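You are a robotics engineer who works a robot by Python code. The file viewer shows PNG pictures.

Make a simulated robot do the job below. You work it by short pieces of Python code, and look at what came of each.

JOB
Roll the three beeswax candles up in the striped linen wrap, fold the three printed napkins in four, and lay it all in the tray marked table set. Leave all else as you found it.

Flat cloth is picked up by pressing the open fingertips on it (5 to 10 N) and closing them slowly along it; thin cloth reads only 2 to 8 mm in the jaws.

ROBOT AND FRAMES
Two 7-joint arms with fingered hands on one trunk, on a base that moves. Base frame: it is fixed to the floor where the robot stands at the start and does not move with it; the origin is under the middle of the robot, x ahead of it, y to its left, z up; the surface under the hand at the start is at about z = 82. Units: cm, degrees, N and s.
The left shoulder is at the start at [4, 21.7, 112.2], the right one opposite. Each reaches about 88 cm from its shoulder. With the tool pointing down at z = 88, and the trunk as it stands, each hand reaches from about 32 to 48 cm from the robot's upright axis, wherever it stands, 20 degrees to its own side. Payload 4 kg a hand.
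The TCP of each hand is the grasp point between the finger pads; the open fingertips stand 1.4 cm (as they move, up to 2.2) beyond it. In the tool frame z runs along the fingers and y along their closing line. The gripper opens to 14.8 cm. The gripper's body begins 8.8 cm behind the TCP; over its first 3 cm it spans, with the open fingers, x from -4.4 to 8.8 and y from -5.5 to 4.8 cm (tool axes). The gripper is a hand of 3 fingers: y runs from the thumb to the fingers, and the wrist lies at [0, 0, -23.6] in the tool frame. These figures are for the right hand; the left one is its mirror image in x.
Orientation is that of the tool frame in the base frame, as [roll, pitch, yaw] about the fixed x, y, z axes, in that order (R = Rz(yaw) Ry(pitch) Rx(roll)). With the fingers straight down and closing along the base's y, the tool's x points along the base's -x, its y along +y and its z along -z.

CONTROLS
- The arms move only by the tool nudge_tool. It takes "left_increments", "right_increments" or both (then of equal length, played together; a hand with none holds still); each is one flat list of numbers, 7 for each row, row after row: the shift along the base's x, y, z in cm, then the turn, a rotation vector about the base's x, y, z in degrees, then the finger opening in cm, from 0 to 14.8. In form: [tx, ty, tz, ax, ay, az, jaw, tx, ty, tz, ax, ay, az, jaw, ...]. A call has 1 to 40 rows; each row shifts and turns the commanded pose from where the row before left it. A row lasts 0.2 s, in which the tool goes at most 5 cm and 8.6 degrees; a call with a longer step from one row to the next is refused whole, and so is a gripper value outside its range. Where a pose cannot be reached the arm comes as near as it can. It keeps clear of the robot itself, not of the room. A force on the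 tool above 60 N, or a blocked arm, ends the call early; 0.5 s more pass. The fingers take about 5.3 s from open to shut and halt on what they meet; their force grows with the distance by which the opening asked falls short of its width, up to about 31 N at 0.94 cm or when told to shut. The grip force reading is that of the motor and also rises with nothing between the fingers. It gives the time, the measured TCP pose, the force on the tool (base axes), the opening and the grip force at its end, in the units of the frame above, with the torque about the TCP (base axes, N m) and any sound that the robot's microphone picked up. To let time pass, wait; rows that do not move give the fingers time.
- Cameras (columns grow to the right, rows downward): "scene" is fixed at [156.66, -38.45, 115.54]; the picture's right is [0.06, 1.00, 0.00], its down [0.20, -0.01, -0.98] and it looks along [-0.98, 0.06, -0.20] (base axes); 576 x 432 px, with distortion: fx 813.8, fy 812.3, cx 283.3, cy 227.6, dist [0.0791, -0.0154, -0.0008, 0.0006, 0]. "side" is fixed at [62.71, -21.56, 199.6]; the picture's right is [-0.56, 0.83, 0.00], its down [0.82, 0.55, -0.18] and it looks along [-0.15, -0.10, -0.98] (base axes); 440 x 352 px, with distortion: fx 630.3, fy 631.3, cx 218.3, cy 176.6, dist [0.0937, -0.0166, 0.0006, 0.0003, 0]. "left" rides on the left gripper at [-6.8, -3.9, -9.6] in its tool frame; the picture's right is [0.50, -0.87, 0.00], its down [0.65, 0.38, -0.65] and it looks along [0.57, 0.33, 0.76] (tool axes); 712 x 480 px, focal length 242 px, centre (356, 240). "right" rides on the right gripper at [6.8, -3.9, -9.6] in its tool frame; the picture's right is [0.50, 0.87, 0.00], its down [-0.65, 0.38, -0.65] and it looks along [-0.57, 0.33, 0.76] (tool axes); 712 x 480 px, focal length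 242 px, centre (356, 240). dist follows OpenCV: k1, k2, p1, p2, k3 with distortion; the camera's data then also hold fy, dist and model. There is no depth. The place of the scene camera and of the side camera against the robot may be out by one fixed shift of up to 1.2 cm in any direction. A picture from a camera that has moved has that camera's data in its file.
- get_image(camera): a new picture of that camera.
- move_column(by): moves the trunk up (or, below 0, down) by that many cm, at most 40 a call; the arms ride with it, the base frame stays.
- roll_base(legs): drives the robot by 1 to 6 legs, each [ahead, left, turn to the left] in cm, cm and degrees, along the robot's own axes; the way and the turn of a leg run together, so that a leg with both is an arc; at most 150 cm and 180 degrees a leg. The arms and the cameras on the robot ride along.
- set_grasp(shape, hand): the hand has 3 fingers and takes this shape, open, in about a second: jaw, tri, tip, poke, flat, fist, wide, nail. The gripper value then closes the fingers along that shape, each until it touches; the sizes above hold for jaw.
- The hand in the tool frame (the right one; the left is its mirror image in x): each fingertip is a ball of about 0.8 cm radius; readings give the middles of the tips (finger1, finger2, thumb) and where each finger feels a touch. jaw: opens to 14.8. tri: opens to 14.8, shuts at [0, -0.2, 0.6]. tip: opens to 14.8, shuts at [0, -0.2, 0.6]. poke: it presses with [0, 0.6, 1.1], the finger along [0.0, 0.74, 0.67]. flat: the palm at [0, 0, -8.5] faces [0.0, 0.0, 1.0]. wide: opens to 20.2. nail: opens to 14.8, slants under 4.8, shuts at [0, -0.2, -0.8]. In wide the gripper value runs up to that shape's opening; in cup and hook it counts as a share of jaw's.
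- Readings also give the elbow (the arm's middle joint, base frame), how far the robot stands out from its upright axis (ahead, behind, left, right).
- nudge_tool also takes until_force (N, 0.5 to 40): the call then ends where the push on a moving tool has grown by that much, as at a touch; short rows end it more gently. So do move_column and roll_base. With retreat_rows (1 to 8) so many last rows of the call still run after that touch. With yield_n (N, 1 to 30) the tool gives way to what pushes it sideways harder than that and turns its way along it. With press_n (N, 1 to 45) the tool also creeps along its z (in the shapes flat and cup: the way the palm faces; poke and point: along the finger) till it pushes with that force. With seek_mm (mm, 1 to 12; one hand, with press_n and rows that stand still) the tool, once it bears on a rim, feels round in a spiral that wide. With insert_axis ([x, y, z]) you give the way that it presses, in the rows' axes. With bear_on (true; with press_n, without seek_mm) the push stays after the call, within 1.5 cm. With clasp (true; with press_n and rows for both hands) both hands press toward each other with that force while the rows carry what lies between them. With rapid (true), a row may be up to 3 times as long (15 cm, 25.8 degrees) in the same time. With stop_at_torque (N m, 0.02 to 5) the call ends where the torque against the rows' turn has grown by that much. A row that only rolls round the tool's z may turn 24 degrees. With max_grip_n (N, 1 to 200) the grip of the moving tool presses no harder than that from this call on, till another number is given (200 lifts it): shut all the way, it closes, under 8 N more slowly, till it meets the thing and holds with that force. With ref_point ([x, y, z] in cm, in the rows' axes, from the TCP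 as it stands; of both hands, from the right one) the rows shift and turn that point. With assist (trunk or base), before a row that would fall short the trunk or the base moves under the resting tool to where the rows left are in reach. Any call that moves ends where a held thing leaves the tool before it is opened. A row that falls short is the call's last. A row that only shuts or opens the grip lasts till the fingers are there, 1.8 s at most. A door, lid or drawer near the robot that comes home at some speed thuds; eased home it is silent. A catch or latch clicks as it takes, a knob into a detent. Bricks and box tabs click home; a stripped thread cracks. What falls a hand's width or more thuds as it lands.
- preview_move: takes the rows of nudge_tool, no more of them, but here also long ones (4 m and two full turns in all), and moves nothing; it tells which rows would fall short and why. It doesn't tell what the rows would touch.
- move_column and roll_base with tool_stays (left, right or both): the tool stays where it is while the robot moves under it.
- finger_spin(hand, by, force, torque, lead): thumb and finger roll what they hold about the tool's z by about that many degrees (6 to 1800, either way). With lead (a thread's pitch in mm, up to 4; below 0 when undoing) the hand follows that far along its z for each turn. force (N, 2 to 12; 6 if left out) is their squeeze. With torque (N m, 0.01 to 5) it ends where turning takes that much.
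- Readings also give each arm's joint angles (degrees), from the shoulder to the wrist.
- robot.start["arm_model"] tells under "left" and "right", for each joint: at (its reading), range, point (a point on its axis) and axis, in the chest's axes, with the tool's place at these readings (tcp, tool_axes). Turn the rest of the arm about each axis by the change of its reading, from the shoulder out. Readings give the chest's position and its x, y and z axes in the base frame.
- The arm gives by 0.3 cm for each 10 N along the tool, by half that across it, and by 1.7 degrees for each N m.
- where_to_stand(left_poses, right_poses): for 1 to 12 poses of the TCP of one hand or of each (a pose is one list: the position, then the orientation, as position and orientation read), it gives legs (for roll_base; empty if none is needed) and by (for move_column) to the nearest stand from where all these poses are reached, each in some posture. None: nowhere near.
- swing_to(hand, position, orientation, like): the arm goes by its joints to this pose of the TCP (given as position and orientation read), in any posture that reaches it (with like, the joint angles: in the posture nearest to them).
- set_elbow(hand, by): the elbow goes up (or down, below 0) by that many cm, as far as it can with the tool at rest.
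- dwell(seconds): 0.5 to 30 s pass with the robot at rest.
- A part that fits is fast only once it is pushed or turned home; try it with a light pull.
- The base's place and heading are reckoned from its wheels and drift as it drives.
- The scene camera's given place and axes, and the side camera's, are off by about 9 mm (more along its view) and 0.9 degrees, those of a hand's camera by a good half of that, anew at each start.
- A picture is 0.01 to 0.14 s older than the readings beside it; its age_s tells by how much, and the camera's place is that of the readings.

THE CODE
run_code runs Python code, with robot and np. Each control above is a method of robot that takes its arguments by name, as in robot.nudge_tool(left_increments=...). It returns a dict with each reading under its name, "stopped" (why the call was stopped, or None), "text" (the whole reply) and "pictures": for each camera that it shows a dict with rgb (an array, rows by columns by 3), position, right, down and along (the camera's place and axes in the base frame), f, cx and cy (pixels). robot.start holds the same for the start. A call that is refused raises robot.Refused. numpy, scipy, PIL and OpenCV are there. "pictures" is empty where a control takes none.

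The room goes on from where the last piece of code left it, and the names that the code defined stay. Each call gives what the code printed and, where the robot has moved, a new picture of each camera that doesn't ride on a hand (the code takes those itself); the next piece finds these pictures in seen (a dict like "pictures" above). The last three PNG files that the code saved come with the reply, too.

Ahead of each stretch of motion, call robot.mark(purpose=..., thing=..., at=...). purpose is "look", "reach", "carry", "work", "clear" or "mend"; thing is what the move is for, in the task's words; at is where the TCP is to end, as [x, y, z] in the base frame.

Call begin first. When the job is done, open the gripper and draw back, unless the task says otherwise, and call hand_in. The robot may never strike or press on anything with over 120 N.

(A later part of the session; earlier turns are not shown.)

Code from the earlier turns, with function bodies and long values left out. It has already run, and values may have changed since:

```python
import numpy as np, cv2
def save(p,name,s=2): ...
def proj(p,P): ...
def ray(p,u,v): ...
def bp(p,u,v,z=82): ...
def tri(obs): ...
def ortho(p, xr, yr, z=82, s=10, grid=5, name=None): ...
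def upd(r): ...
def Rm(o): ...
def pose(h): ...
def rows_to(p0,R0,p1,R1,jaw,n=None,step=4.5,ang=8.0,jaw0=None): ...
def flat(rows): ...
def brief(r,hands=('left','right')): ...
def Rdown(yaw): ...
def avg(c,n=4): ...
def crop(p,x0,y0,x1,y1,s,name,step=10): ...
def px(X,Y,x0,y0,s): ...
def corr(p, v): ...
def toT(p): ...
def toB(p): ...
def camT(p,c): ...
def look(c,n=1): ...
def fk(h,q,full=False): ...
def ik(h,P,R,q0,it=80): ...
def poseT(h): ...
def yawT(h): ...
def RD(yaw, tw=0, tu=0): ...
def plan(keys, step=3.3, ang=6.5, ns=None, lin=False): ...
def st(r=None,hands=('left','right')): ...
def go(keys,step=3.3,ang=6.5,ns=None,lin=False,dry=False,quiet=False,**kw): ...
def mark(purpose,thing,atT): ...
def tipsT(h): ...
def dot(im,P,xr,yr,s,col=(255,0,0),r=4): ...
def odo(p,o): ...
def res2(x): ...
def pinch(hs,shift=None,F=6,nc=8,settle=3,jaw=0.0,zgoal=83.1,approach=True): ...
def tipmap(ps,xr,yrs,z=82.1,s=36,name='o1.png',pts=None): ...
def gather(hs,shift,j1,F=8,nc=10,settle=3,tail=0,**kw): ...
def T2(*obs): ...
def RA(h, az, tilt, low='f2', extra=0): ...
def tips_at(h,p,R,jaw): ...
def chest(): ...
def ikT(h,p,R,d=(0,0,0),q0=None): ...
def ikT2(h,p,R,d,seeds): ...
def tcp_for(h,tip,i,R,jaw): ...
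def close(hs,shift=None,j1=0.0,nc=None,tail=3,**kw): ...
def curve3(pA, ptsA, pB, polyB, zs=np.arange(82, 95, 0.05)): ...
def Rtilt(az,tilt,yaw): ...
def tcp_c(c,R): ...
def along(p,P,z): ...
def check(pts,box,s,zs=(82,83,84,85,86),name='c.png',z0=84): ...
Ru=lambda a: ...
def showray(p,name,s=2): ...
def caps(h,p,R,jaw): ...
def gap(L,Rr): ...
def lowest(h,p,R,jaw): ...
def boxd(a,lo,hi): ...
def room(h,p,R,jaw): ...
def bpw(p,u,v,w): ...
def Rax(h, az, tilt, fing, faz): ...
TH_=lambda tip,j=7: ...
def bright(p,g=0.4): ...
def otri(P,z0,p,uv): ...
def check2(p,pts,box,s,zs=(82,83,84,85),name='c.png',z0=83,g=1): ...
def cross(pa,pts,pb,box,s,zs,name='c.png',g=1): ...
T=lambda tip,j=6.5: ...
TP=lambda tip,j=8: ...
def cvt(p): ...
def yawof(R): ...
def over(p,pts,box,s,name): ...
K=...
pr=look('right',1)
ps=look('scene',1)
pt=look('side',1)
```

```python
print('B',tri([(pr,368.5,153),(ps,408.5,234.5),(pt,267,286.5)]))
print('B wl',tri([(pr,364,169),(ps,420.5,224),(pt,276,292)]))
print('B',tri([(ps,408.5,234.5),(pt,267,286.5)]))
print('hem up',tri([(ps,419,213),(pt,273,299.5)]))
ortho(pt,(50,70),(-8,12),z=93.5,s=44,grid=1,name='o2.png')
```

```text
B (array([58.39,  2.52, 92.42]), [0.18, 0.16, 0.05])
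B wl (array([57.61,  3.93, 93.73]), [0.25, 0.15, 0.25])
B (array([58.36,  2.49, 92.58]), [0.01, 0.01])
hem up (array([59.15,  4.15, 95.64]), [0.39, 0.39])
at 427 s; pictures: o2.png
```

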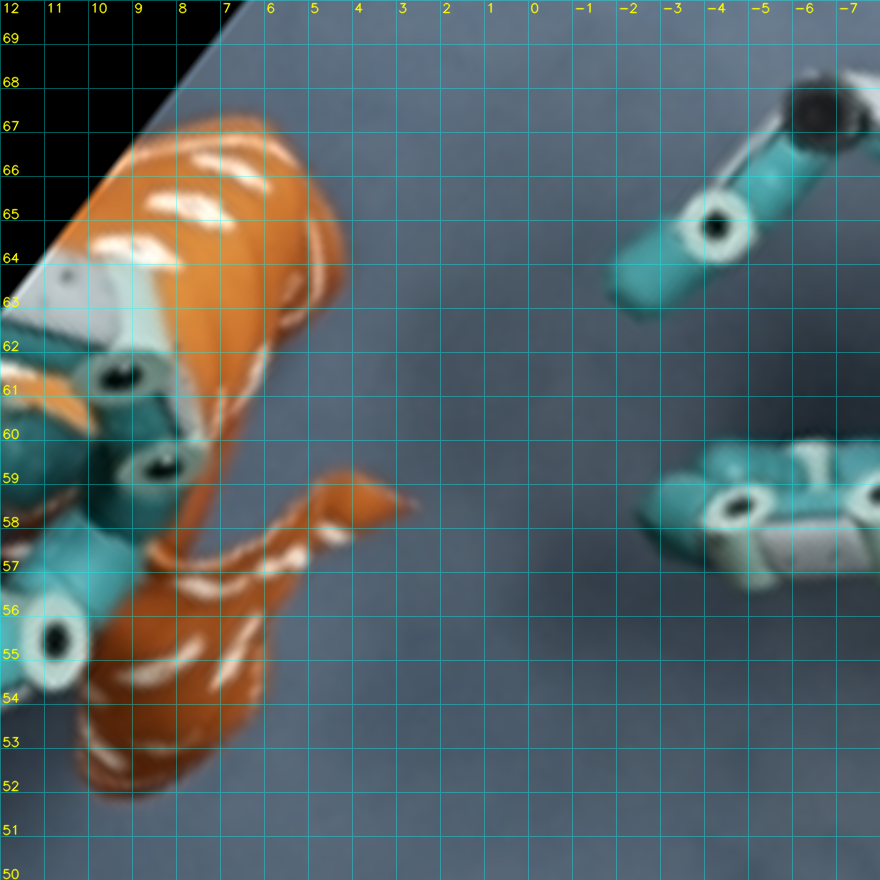

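```python
Rb=Rtilt(105,78,105)
mark('reach','orange printed napkin',[58.1,3.4,93.55])
r=go({'right':[((59.0,0.2,94.2),Rb,4.6),((58.1,3.4,93.55),Rb,4.0)]},ns=[3,3],quiet=True)
r=close(['right'],max_grip_n=15)
pr=look('right',1); ps=look('scene',1); pt=look('side',1)
crop(pr,220,60,500,320,4,'r.png'); crop(ps,350,170,510,345,5,'a.png')
```

```text
t 433.4 stopped: None 
  right [58.08  3.42 93.55] [ -0.9 -77.8 105.9] F [2.7 2.9 1.3] w 1.02 g 15.0 J [52, 37, -56, 94, -69, 74, -3]
right [[0.48, 0.26, 0.35], [-0.62, 0.29, 0.39], [-0.05, -1.07, 0.35]] None [58.15  3.82 93.54]
at 433 s; pictures: scene, side, r.png, a.png
```

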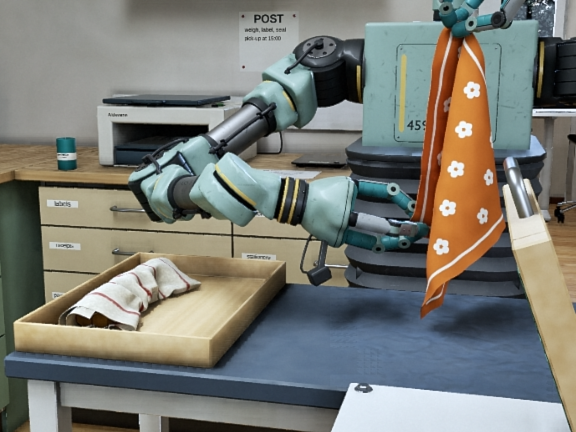

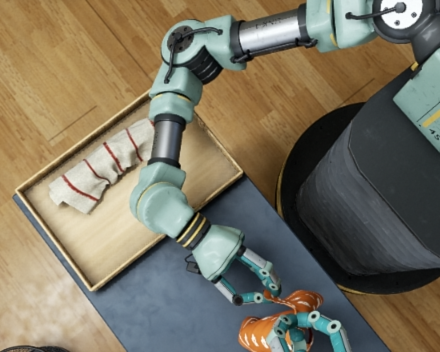

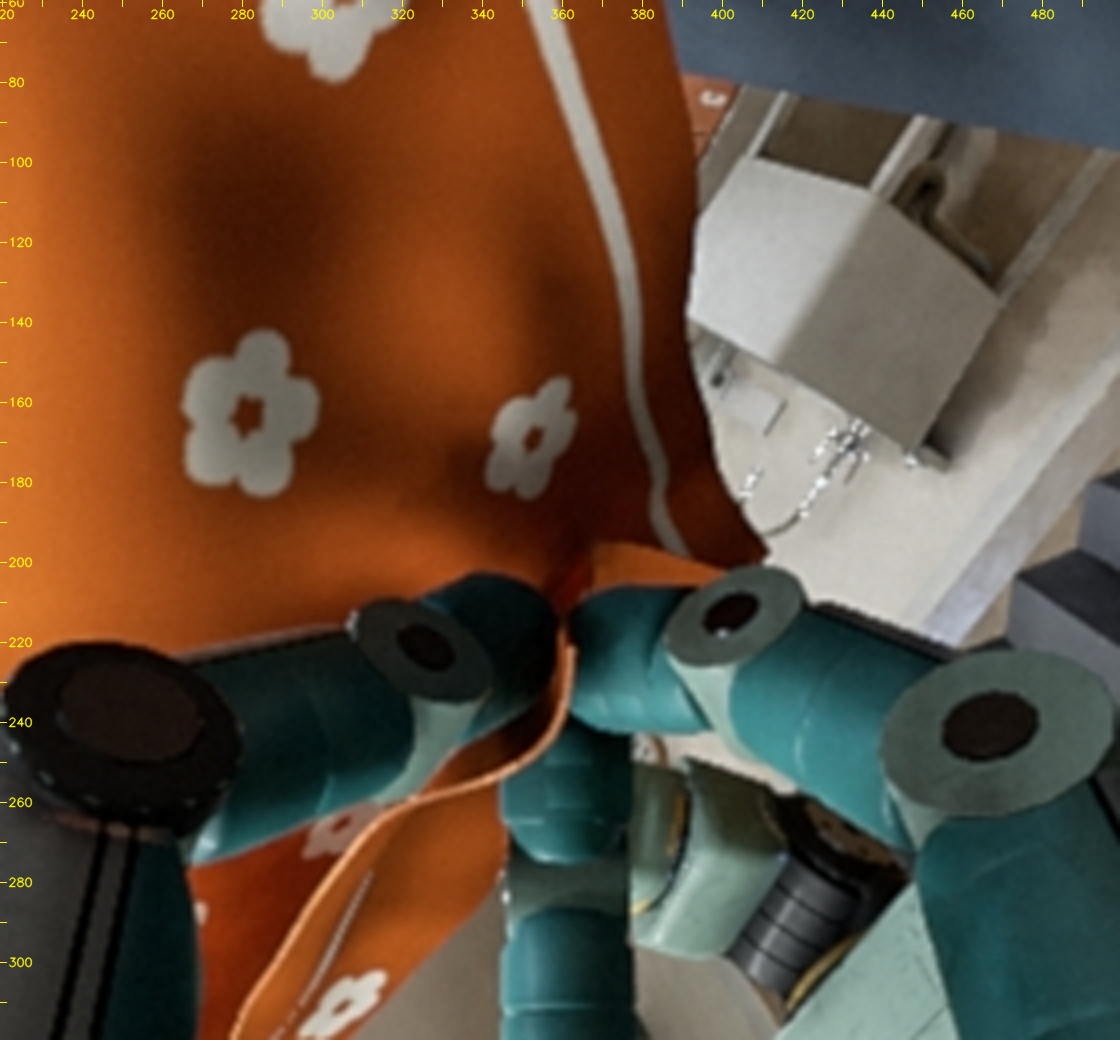

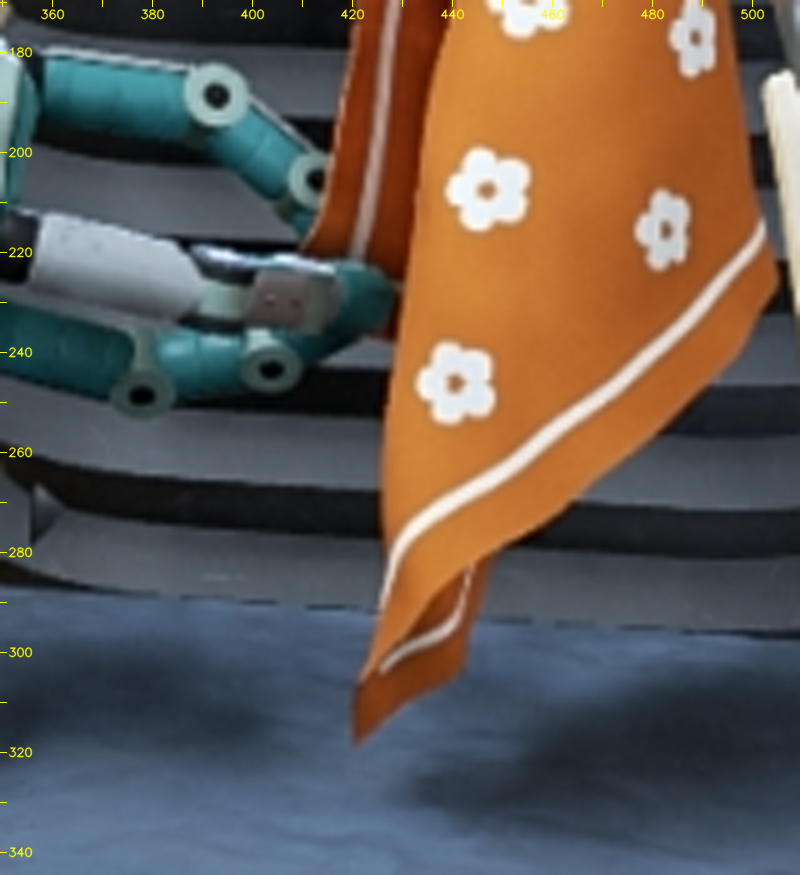

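```python
mark('work','orange printed napkin',[45.8,-6,112])
K={'left':[((62,5.5,119),Rtilt(262,41,150),0),((66.5,0,116.5),Rtilt(285,38,160),0),((70.4,-6,112),Rtilt(300,35,168),0)],
   'right':[((54,1,101),Rtilt(98,73,85),0),((48.5,-3,109),Rtilt(88,66,52),0),((45.8,-6,112),Rtilt(80,60,25),0)]}
go(K,ns=[5,6,6],dry=True)
for a,b in zip(K['left'],K['right']): print(np.linalg.norm(np.array(a[0])-b[0]).round(1), gap((np.array(a[0]),a[1],0),(np.array(b[0]),b[1],0))[0])
```

```text
17 rows; every row is in reach
left fingertips at the last pose, as now bent (base frame): [[64.8, -26.8, 111.8], [65.6, -27.3, 112.2], [65.9, -26.2, 111.2]]
right fingertips at the last pose, as now bent (base frame): [[41.5, -18.9, 111.8], [42.5, -19.1, 112.3], [42.4, -19.7, 111.1]]
20.2 13.63
19.7 11.04
24.6 13.85
at 433 s; pictures: scene, side
```

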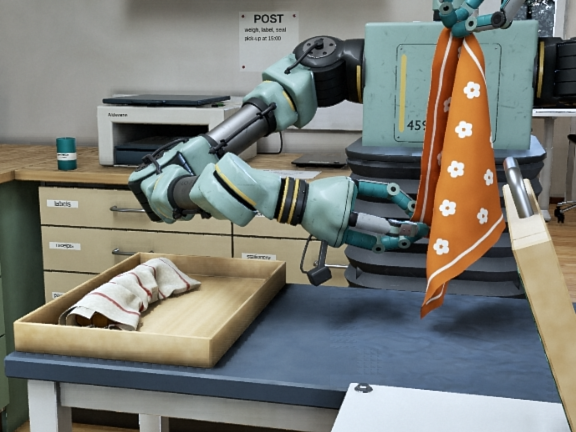

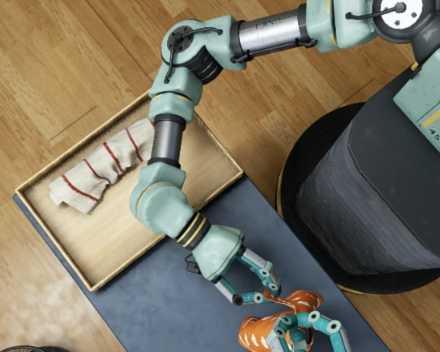

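```python
r=go(K,ns=[5,6,6])
pl=look('left',1); pr=look('right',1); ps=look('scene',1); pt=look('side',1)
save(pl,'l.png',2); save(pr,'r.png',2); crop(ps,250,50,480,370,3,'a.png')
```

```text
t 437.5 stopped: None 
  left [ 70.31  -6.08 112.  ] [ 27.4  22.8 173.5] F [ 0.6 -2.  -0.1] w 1.24 g 15.4 J [94, 5, -57, 79, -136, 108, 115]
  right [ 45.82  -6.1  112.03] [ 55.1 -29.7   9.4] F [2.8 1.5 1.9] w 1.0 g 15.1 J [82, 69, -51, 140, -77, 61, 122]
at 439 s; pictures: scene, side, l.png, r.png, a.png
```

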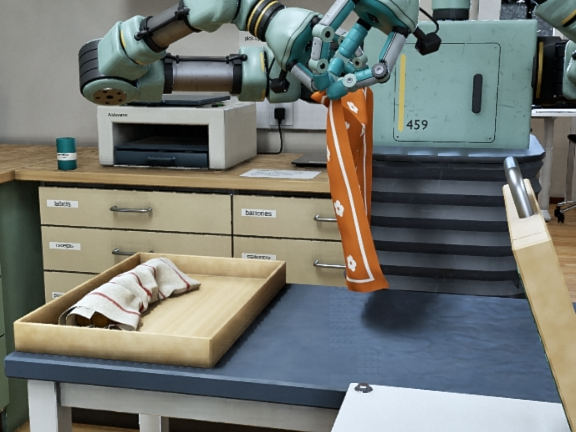

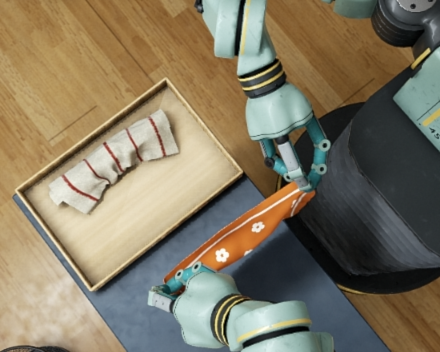

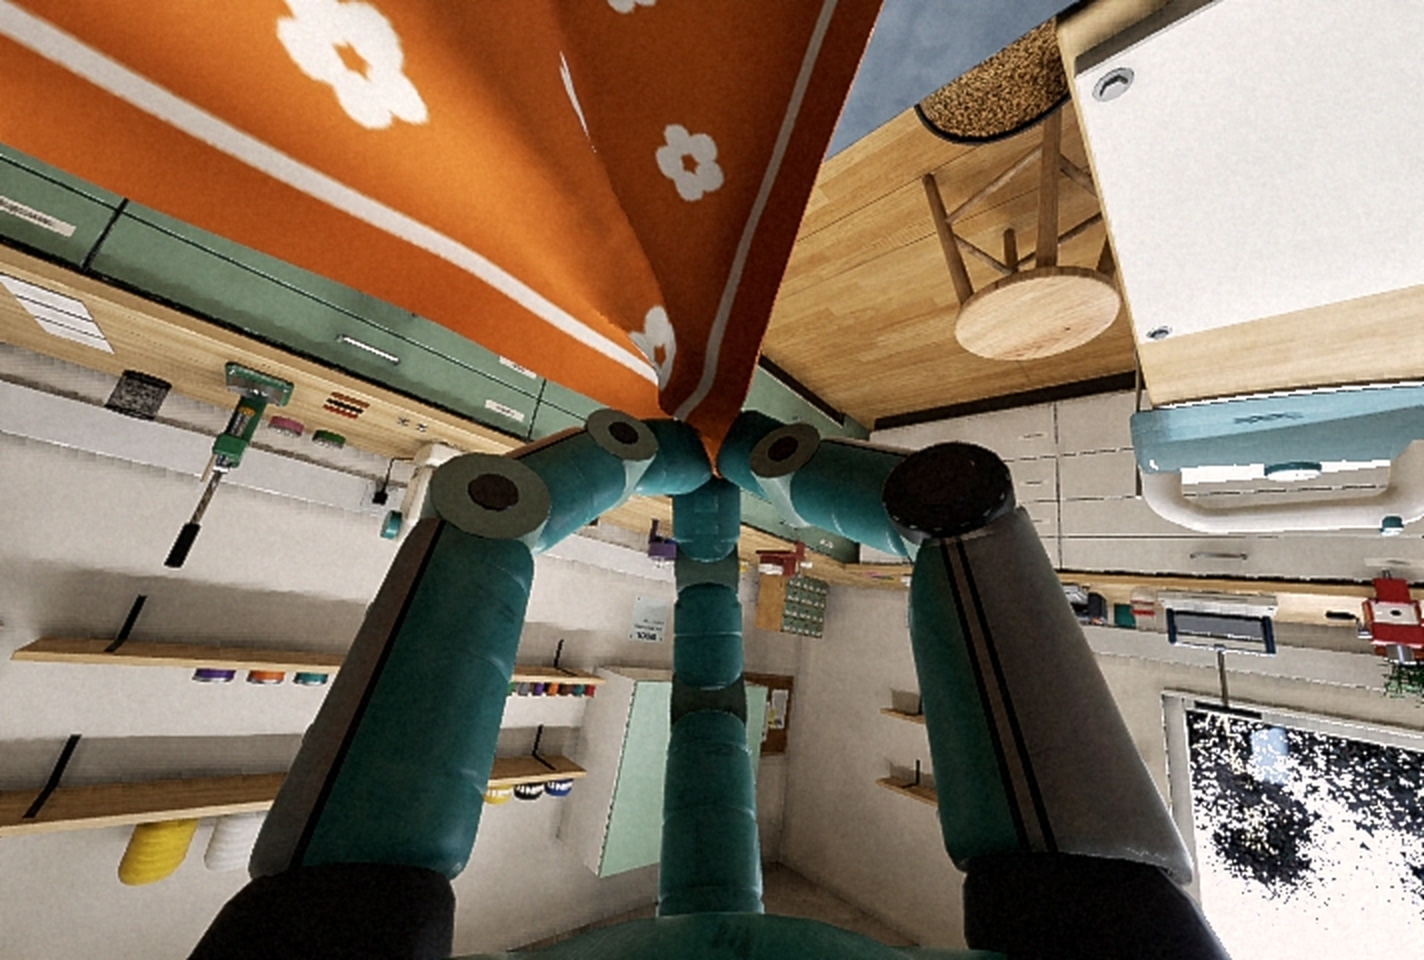

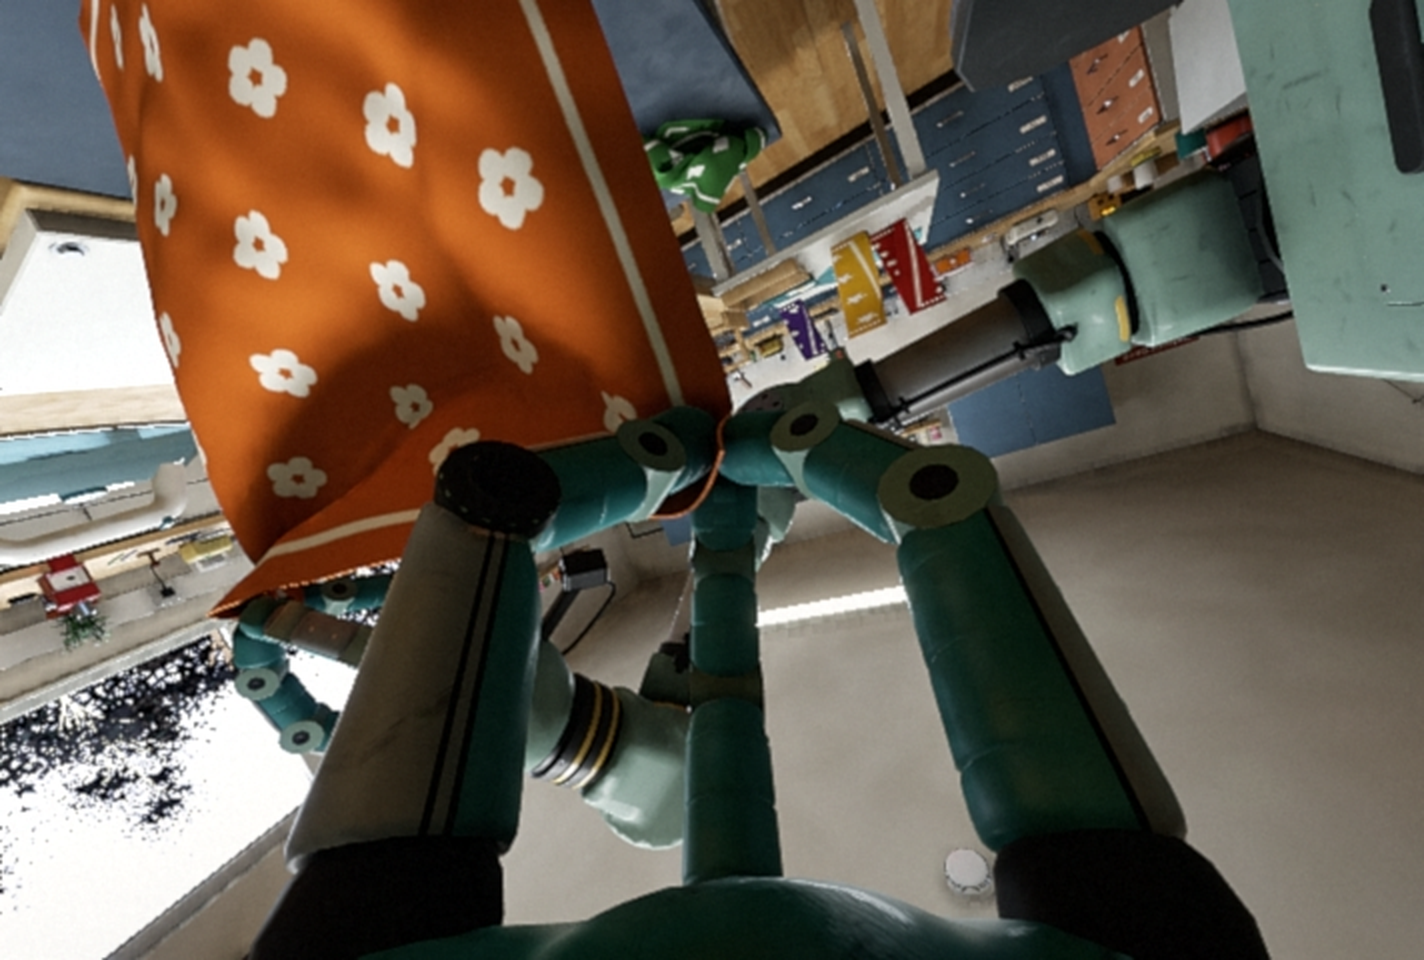

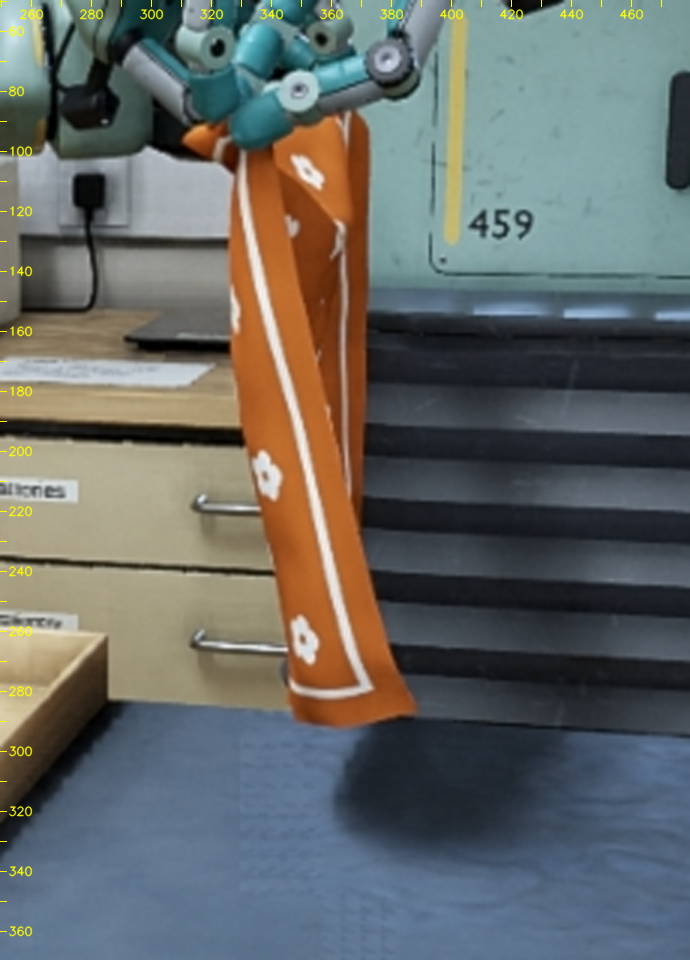

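```python
pl=look('left',1); pr=look('right',1); ps=look('scene',1); pt=look('side',1)
crop(ps,280,60,420,310,4,'a.png'); ortho(pt,(40,76),(-16,10),z=111,s=28,grid=2,name='o2.png')
print([bpw(ps,388,287,w).round(1) for w in (66,68,70)])
```

```text
[array([66. ,  0.9, 87.6]), array([68. ,  1.1, 88.2]), array([70. ,  1.3, 88.7])]
at 439 s; pictures: a.png, o2.png
```

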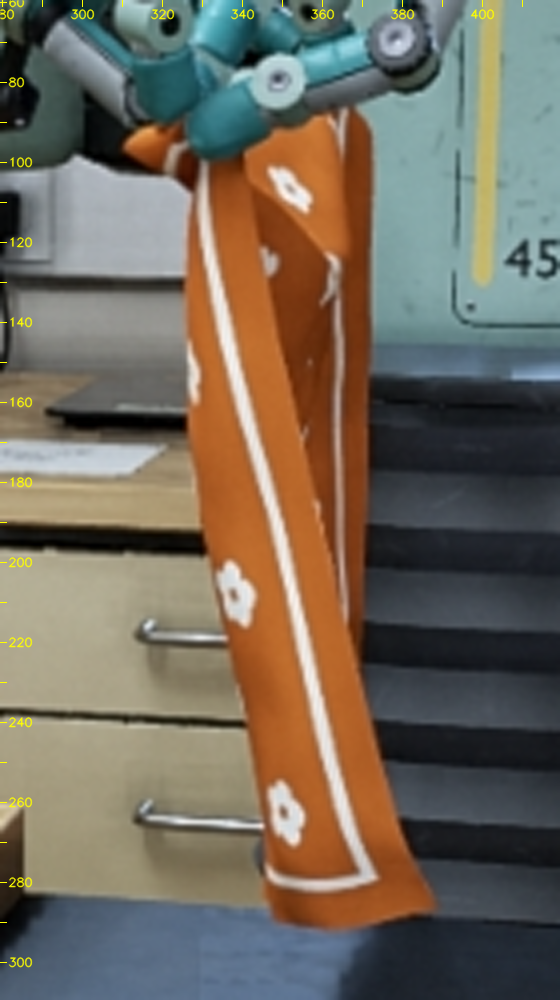

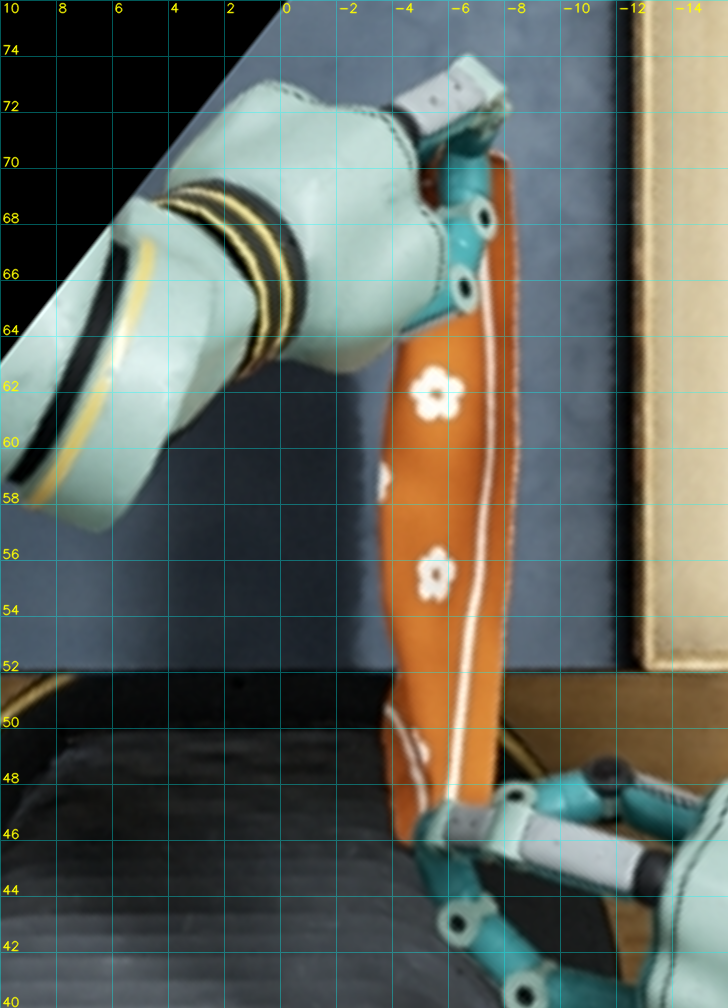

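```python
K={'left':[((70.9,-8,110.8),Rtilt(340,36,198),0)],'right':[((45.5,-8,110.8),Rtilt(60,22,5),0)]}
go(K,ns=[8],dry=True)
print(gap((np.array(K['left'][0][0]),K['left'][0][1],0),(np.array(K['right'][0][0]),K['right'][0][1],0)))
```

```text
8 rows; every row is in reach
left fingertips at the last pose, as now bent (base frame): [[65.0, -29.1, 110.5], [65.9, -29.0, 111.0], [65.6, -27.9, 110.1]]
right fingertips at the last pose, as now bent (base frame): [[40.7, -20.7, 110.5], [41.8, -20.9, 110.7], [41.0, -21.9, 110.1]]
(np.float64(6.14), [57.8, -4.6, 114.1])
at 439 s; pictures: scene, side
```

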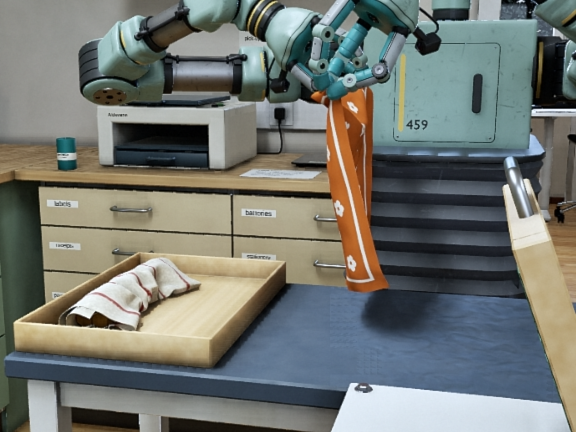

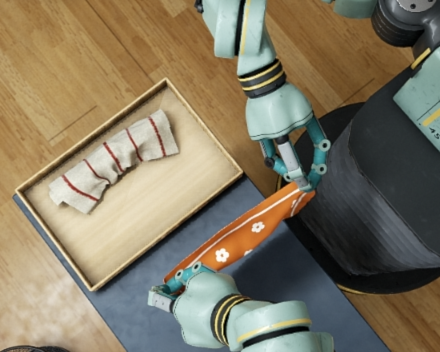

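```python
K={'left':[((70.9,-8,110.8),Rtilt(335,30,198),0)],'right':[((45.5,-8,110.8),Rtilt(60,22,5),0)]}
r=go(K,ns=[8])
pl=look('left',1); pr=look('right',1); ps=look('scene',1); pt=look('side',1)
save(pl,'l.png',2); save(pr,'r.png',2); crop(ps,250,50,480,370,3,'a.png')
```

```text
t 440.7 stopped: None 
  left [ 70.93  -8.01 110.79] [  21.5   21.7 -157.7] F [-1.4 -1.7 -0.5] w 1.24 g 15.0 J [101, -3, -68, 74, -148, 116, 144]
  right [ 45.48  -7.98 110.83] [ 18.  -12.5   2.8] F [ 2.1 -0.2 -0.1] w 1.0 g 15.1 J [114, 48, -68, 135, -95, 105, 147]
at 442 s; pictures: scene, side, l.png, r.png, a.png
```

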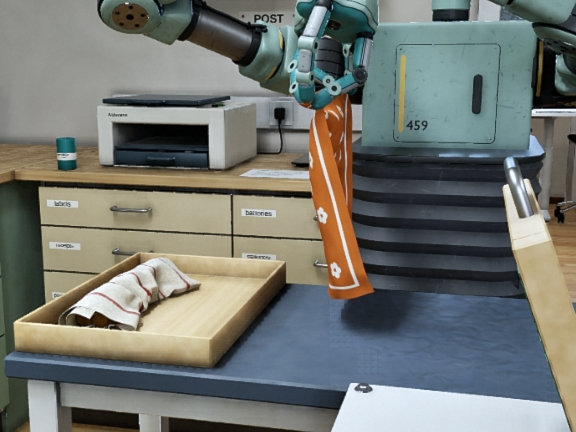

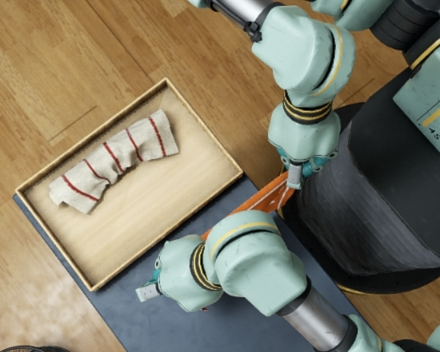

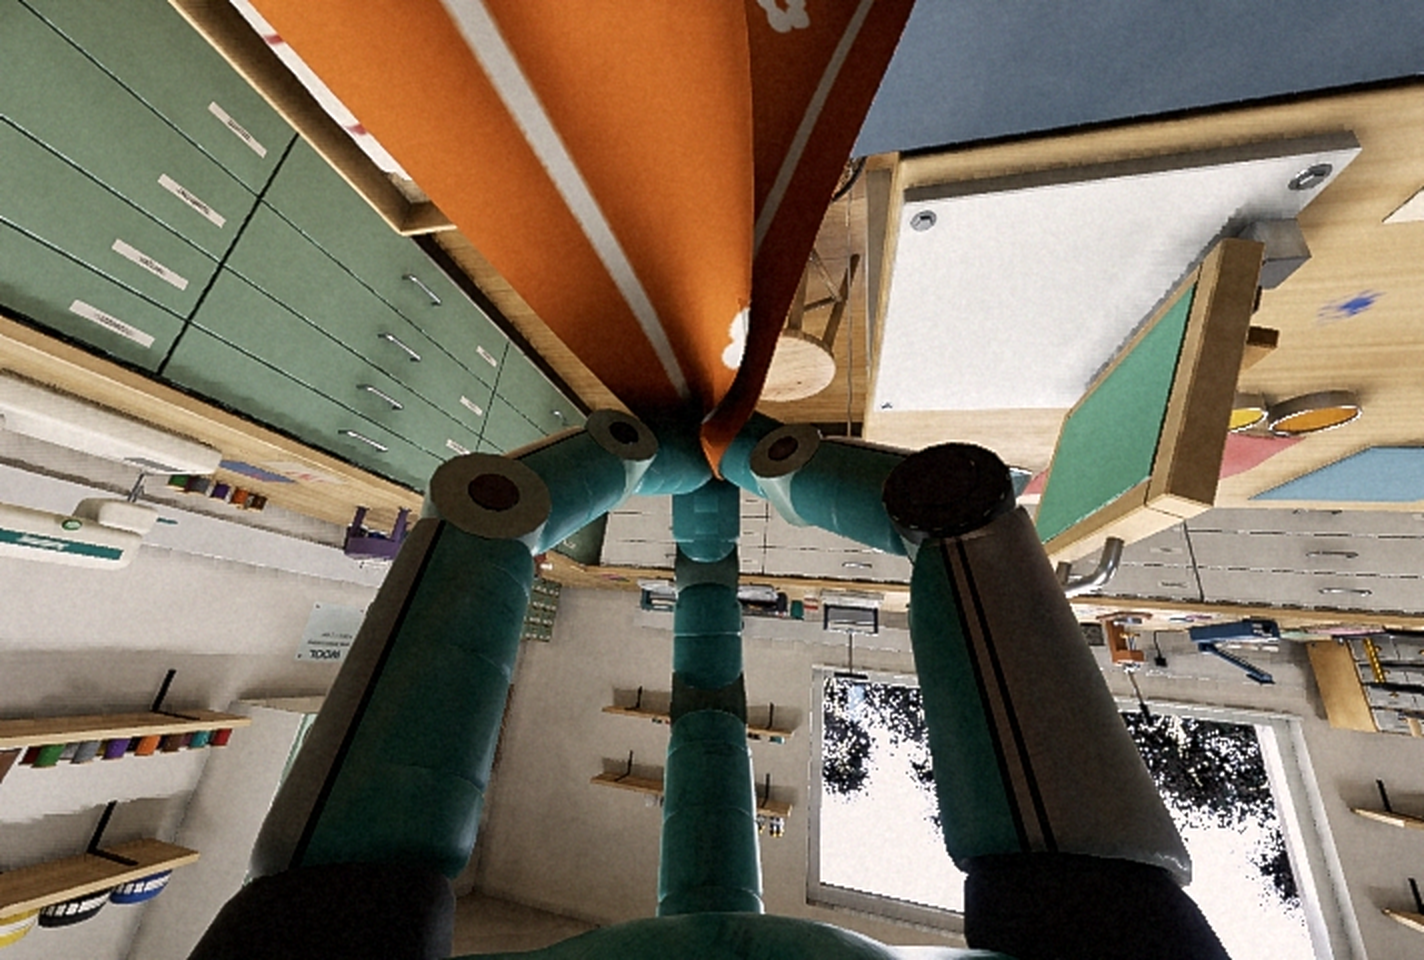

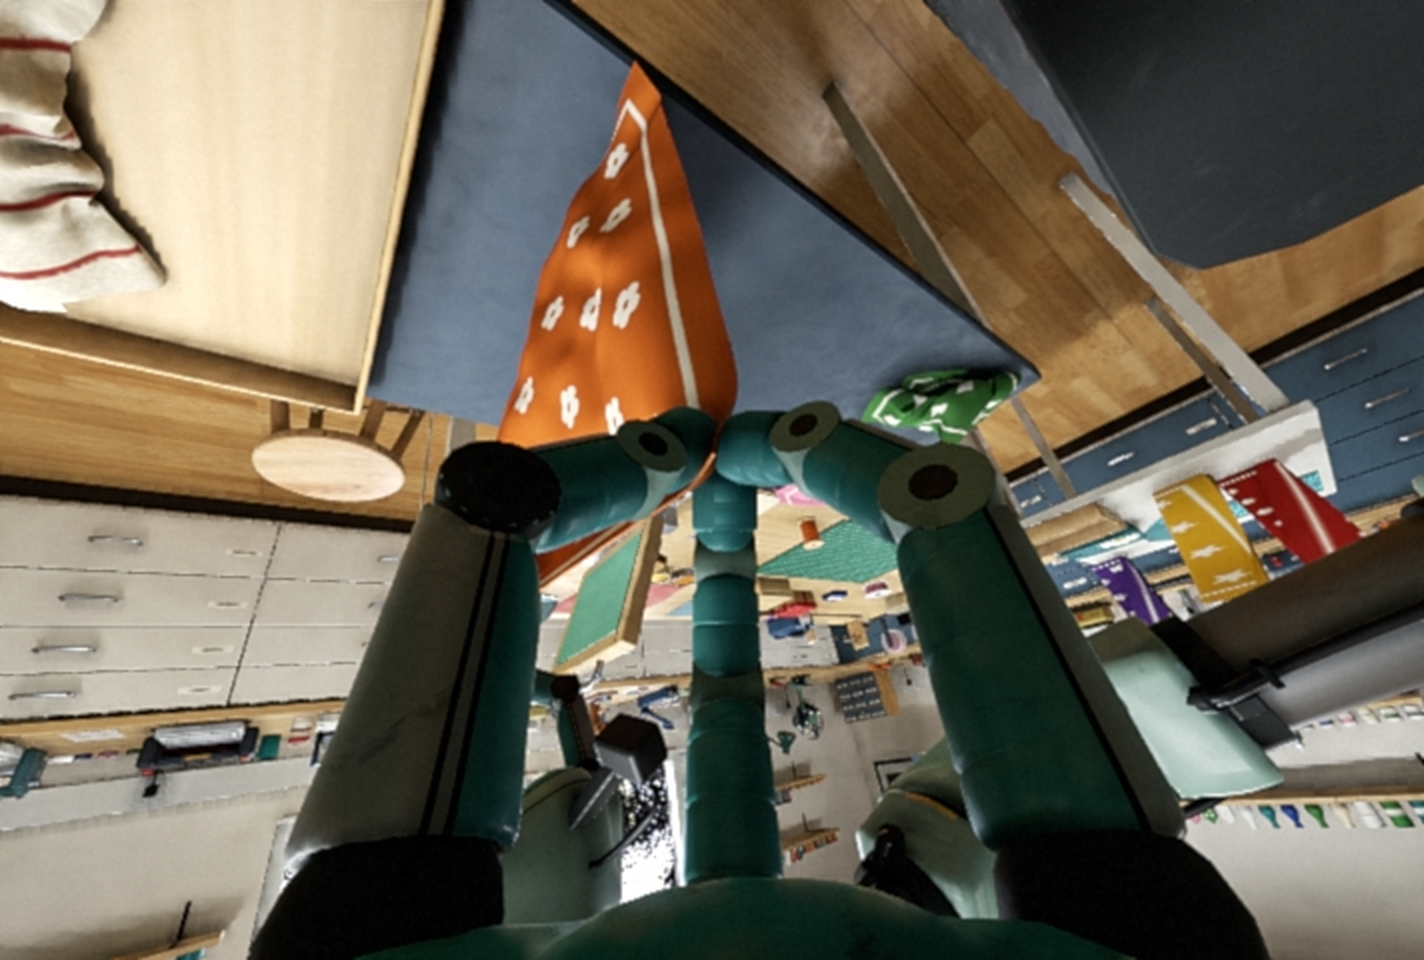

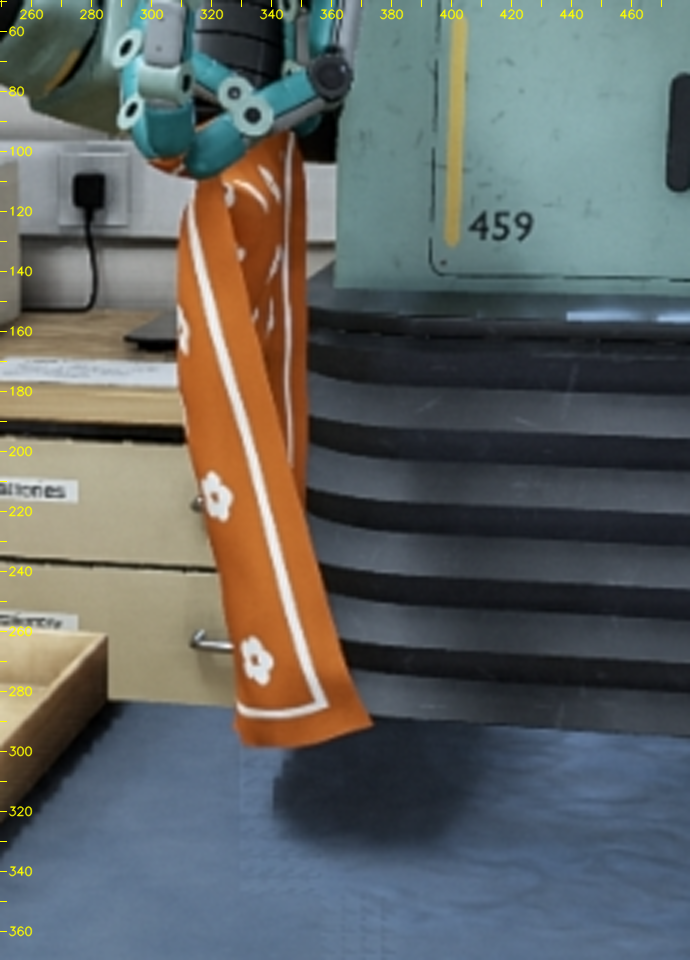

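```python
def oncurve(pa,uv,pb,curve,tr=(3,60)):
    d=ray(pa,*uv); ts=np.arange(*tr,0.02); X=np.array(pa['position'])+ts[:,None]*d
    q=proj(pb,X); c=np.array(curve,float)
    cc=np.concatenate([np.linspace(c[i],c[i+1],60) for i in range(len(c)-1)])
    D=np.linalg.norm(q[:,None]-cc[None],axis=2).min(1); D[~np.isfinite(D)]=1e9; i=D.argmin()
    return X[i].round(1),round(float(D[i]),1)
hem=[(325,110),(330,135),(338,165),(348,205),(358,245),(366,272),(373,291)]
for uv in [(392,145),(410,100),(430,62),(455,3)]: print(oncurve(pl,uv,ps,hem))
print('near bottom corner',[bp(pr,317.5,31,z).round(1) for z in (84,85,86,87)])
ortho(pt,(40,76),(-16,10),z=88,s=28,grid=2,name='o2.png')
```

```text
(array([ 69.5,  -6. , 106.5]), 0.1)
(array([ 69.4,  -5.3, 103.7]), 0.0)
(array([ 69.8,  -4.3, 100.4]), 0.1)
(array([70. , -2.7, 95. ]), 0.1)
near bottom corner [array([46.6, -7.1, 84. ]), array([46.4, -7.4, 85. ]), array([46.1, -7.6, 86. ]), array([45.8, -7.9, 87. ])]
at 442 s; pictures: o2.png
```

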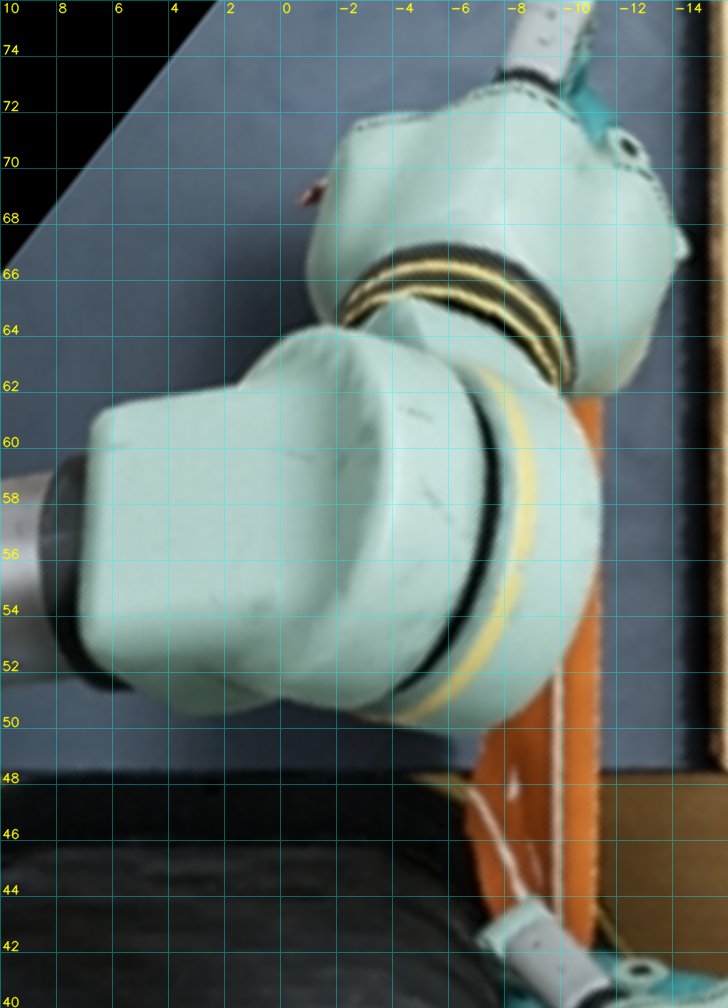

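```python
mark('work','orange printed napkin',[44.7,12,95.3])
path=[(-6.5,107.3),(-2.5,103.6),(2.5,100.0),(7.5,97.0),(12,95.3)]
RLk=[Rtilt(335,30,198),Rtilt(335,28,195),Rtilt(333,26,192),Rtilt(332,24,190),Rtilt(330,22,188)]
RRk=[Rtilt(60,22,5),Rtilt(62,23,3),Rtilt(64,25,0),Rtilt(66,27,-2),Rtilt(68,30,-5)]
dw=[-0.4,-0.8,-0.8,-0.8,-0.8]
K={'left':[((70.8+d,u,z),R,0) for (u,z),R,d in zip(path,RLk,dw)],'right':[((45.5+d,u,z),R,0) for (u,z),R,d in zip(path,RRk,dw)]}
r=go(K,ns=[3,3,3,3,3])
pl=look('left',1); pr=look('right',1); ps=look('scene',1); pt=look('side',1)
save(pr,'r.png',2); crop(ps,300,150,540,380,4,'a.png'); ortho(pt,(40,78),(-16,16),z=82.3,s=26,grid=2,name='o2.png')
```

```text
t 446.1 stopped: None 
  left [70.01 12.09 95.27] [  14.2   16.8 -169.8] F [ 0.6 -2.5 -1.1] w 1.24 g 15.2 J [83, 27, -71, 100, -143, 109, 132]
  right [44.68 12.05 95.27] [29.1 -8.5 -7. ] F [2.7 0.1 0.8] w 1.0 g 15.2 J [74, 11, -66, 140, -152, 121, 173]
at 446 s; pictures: scene, side, r.png, a.png, o2.png
```

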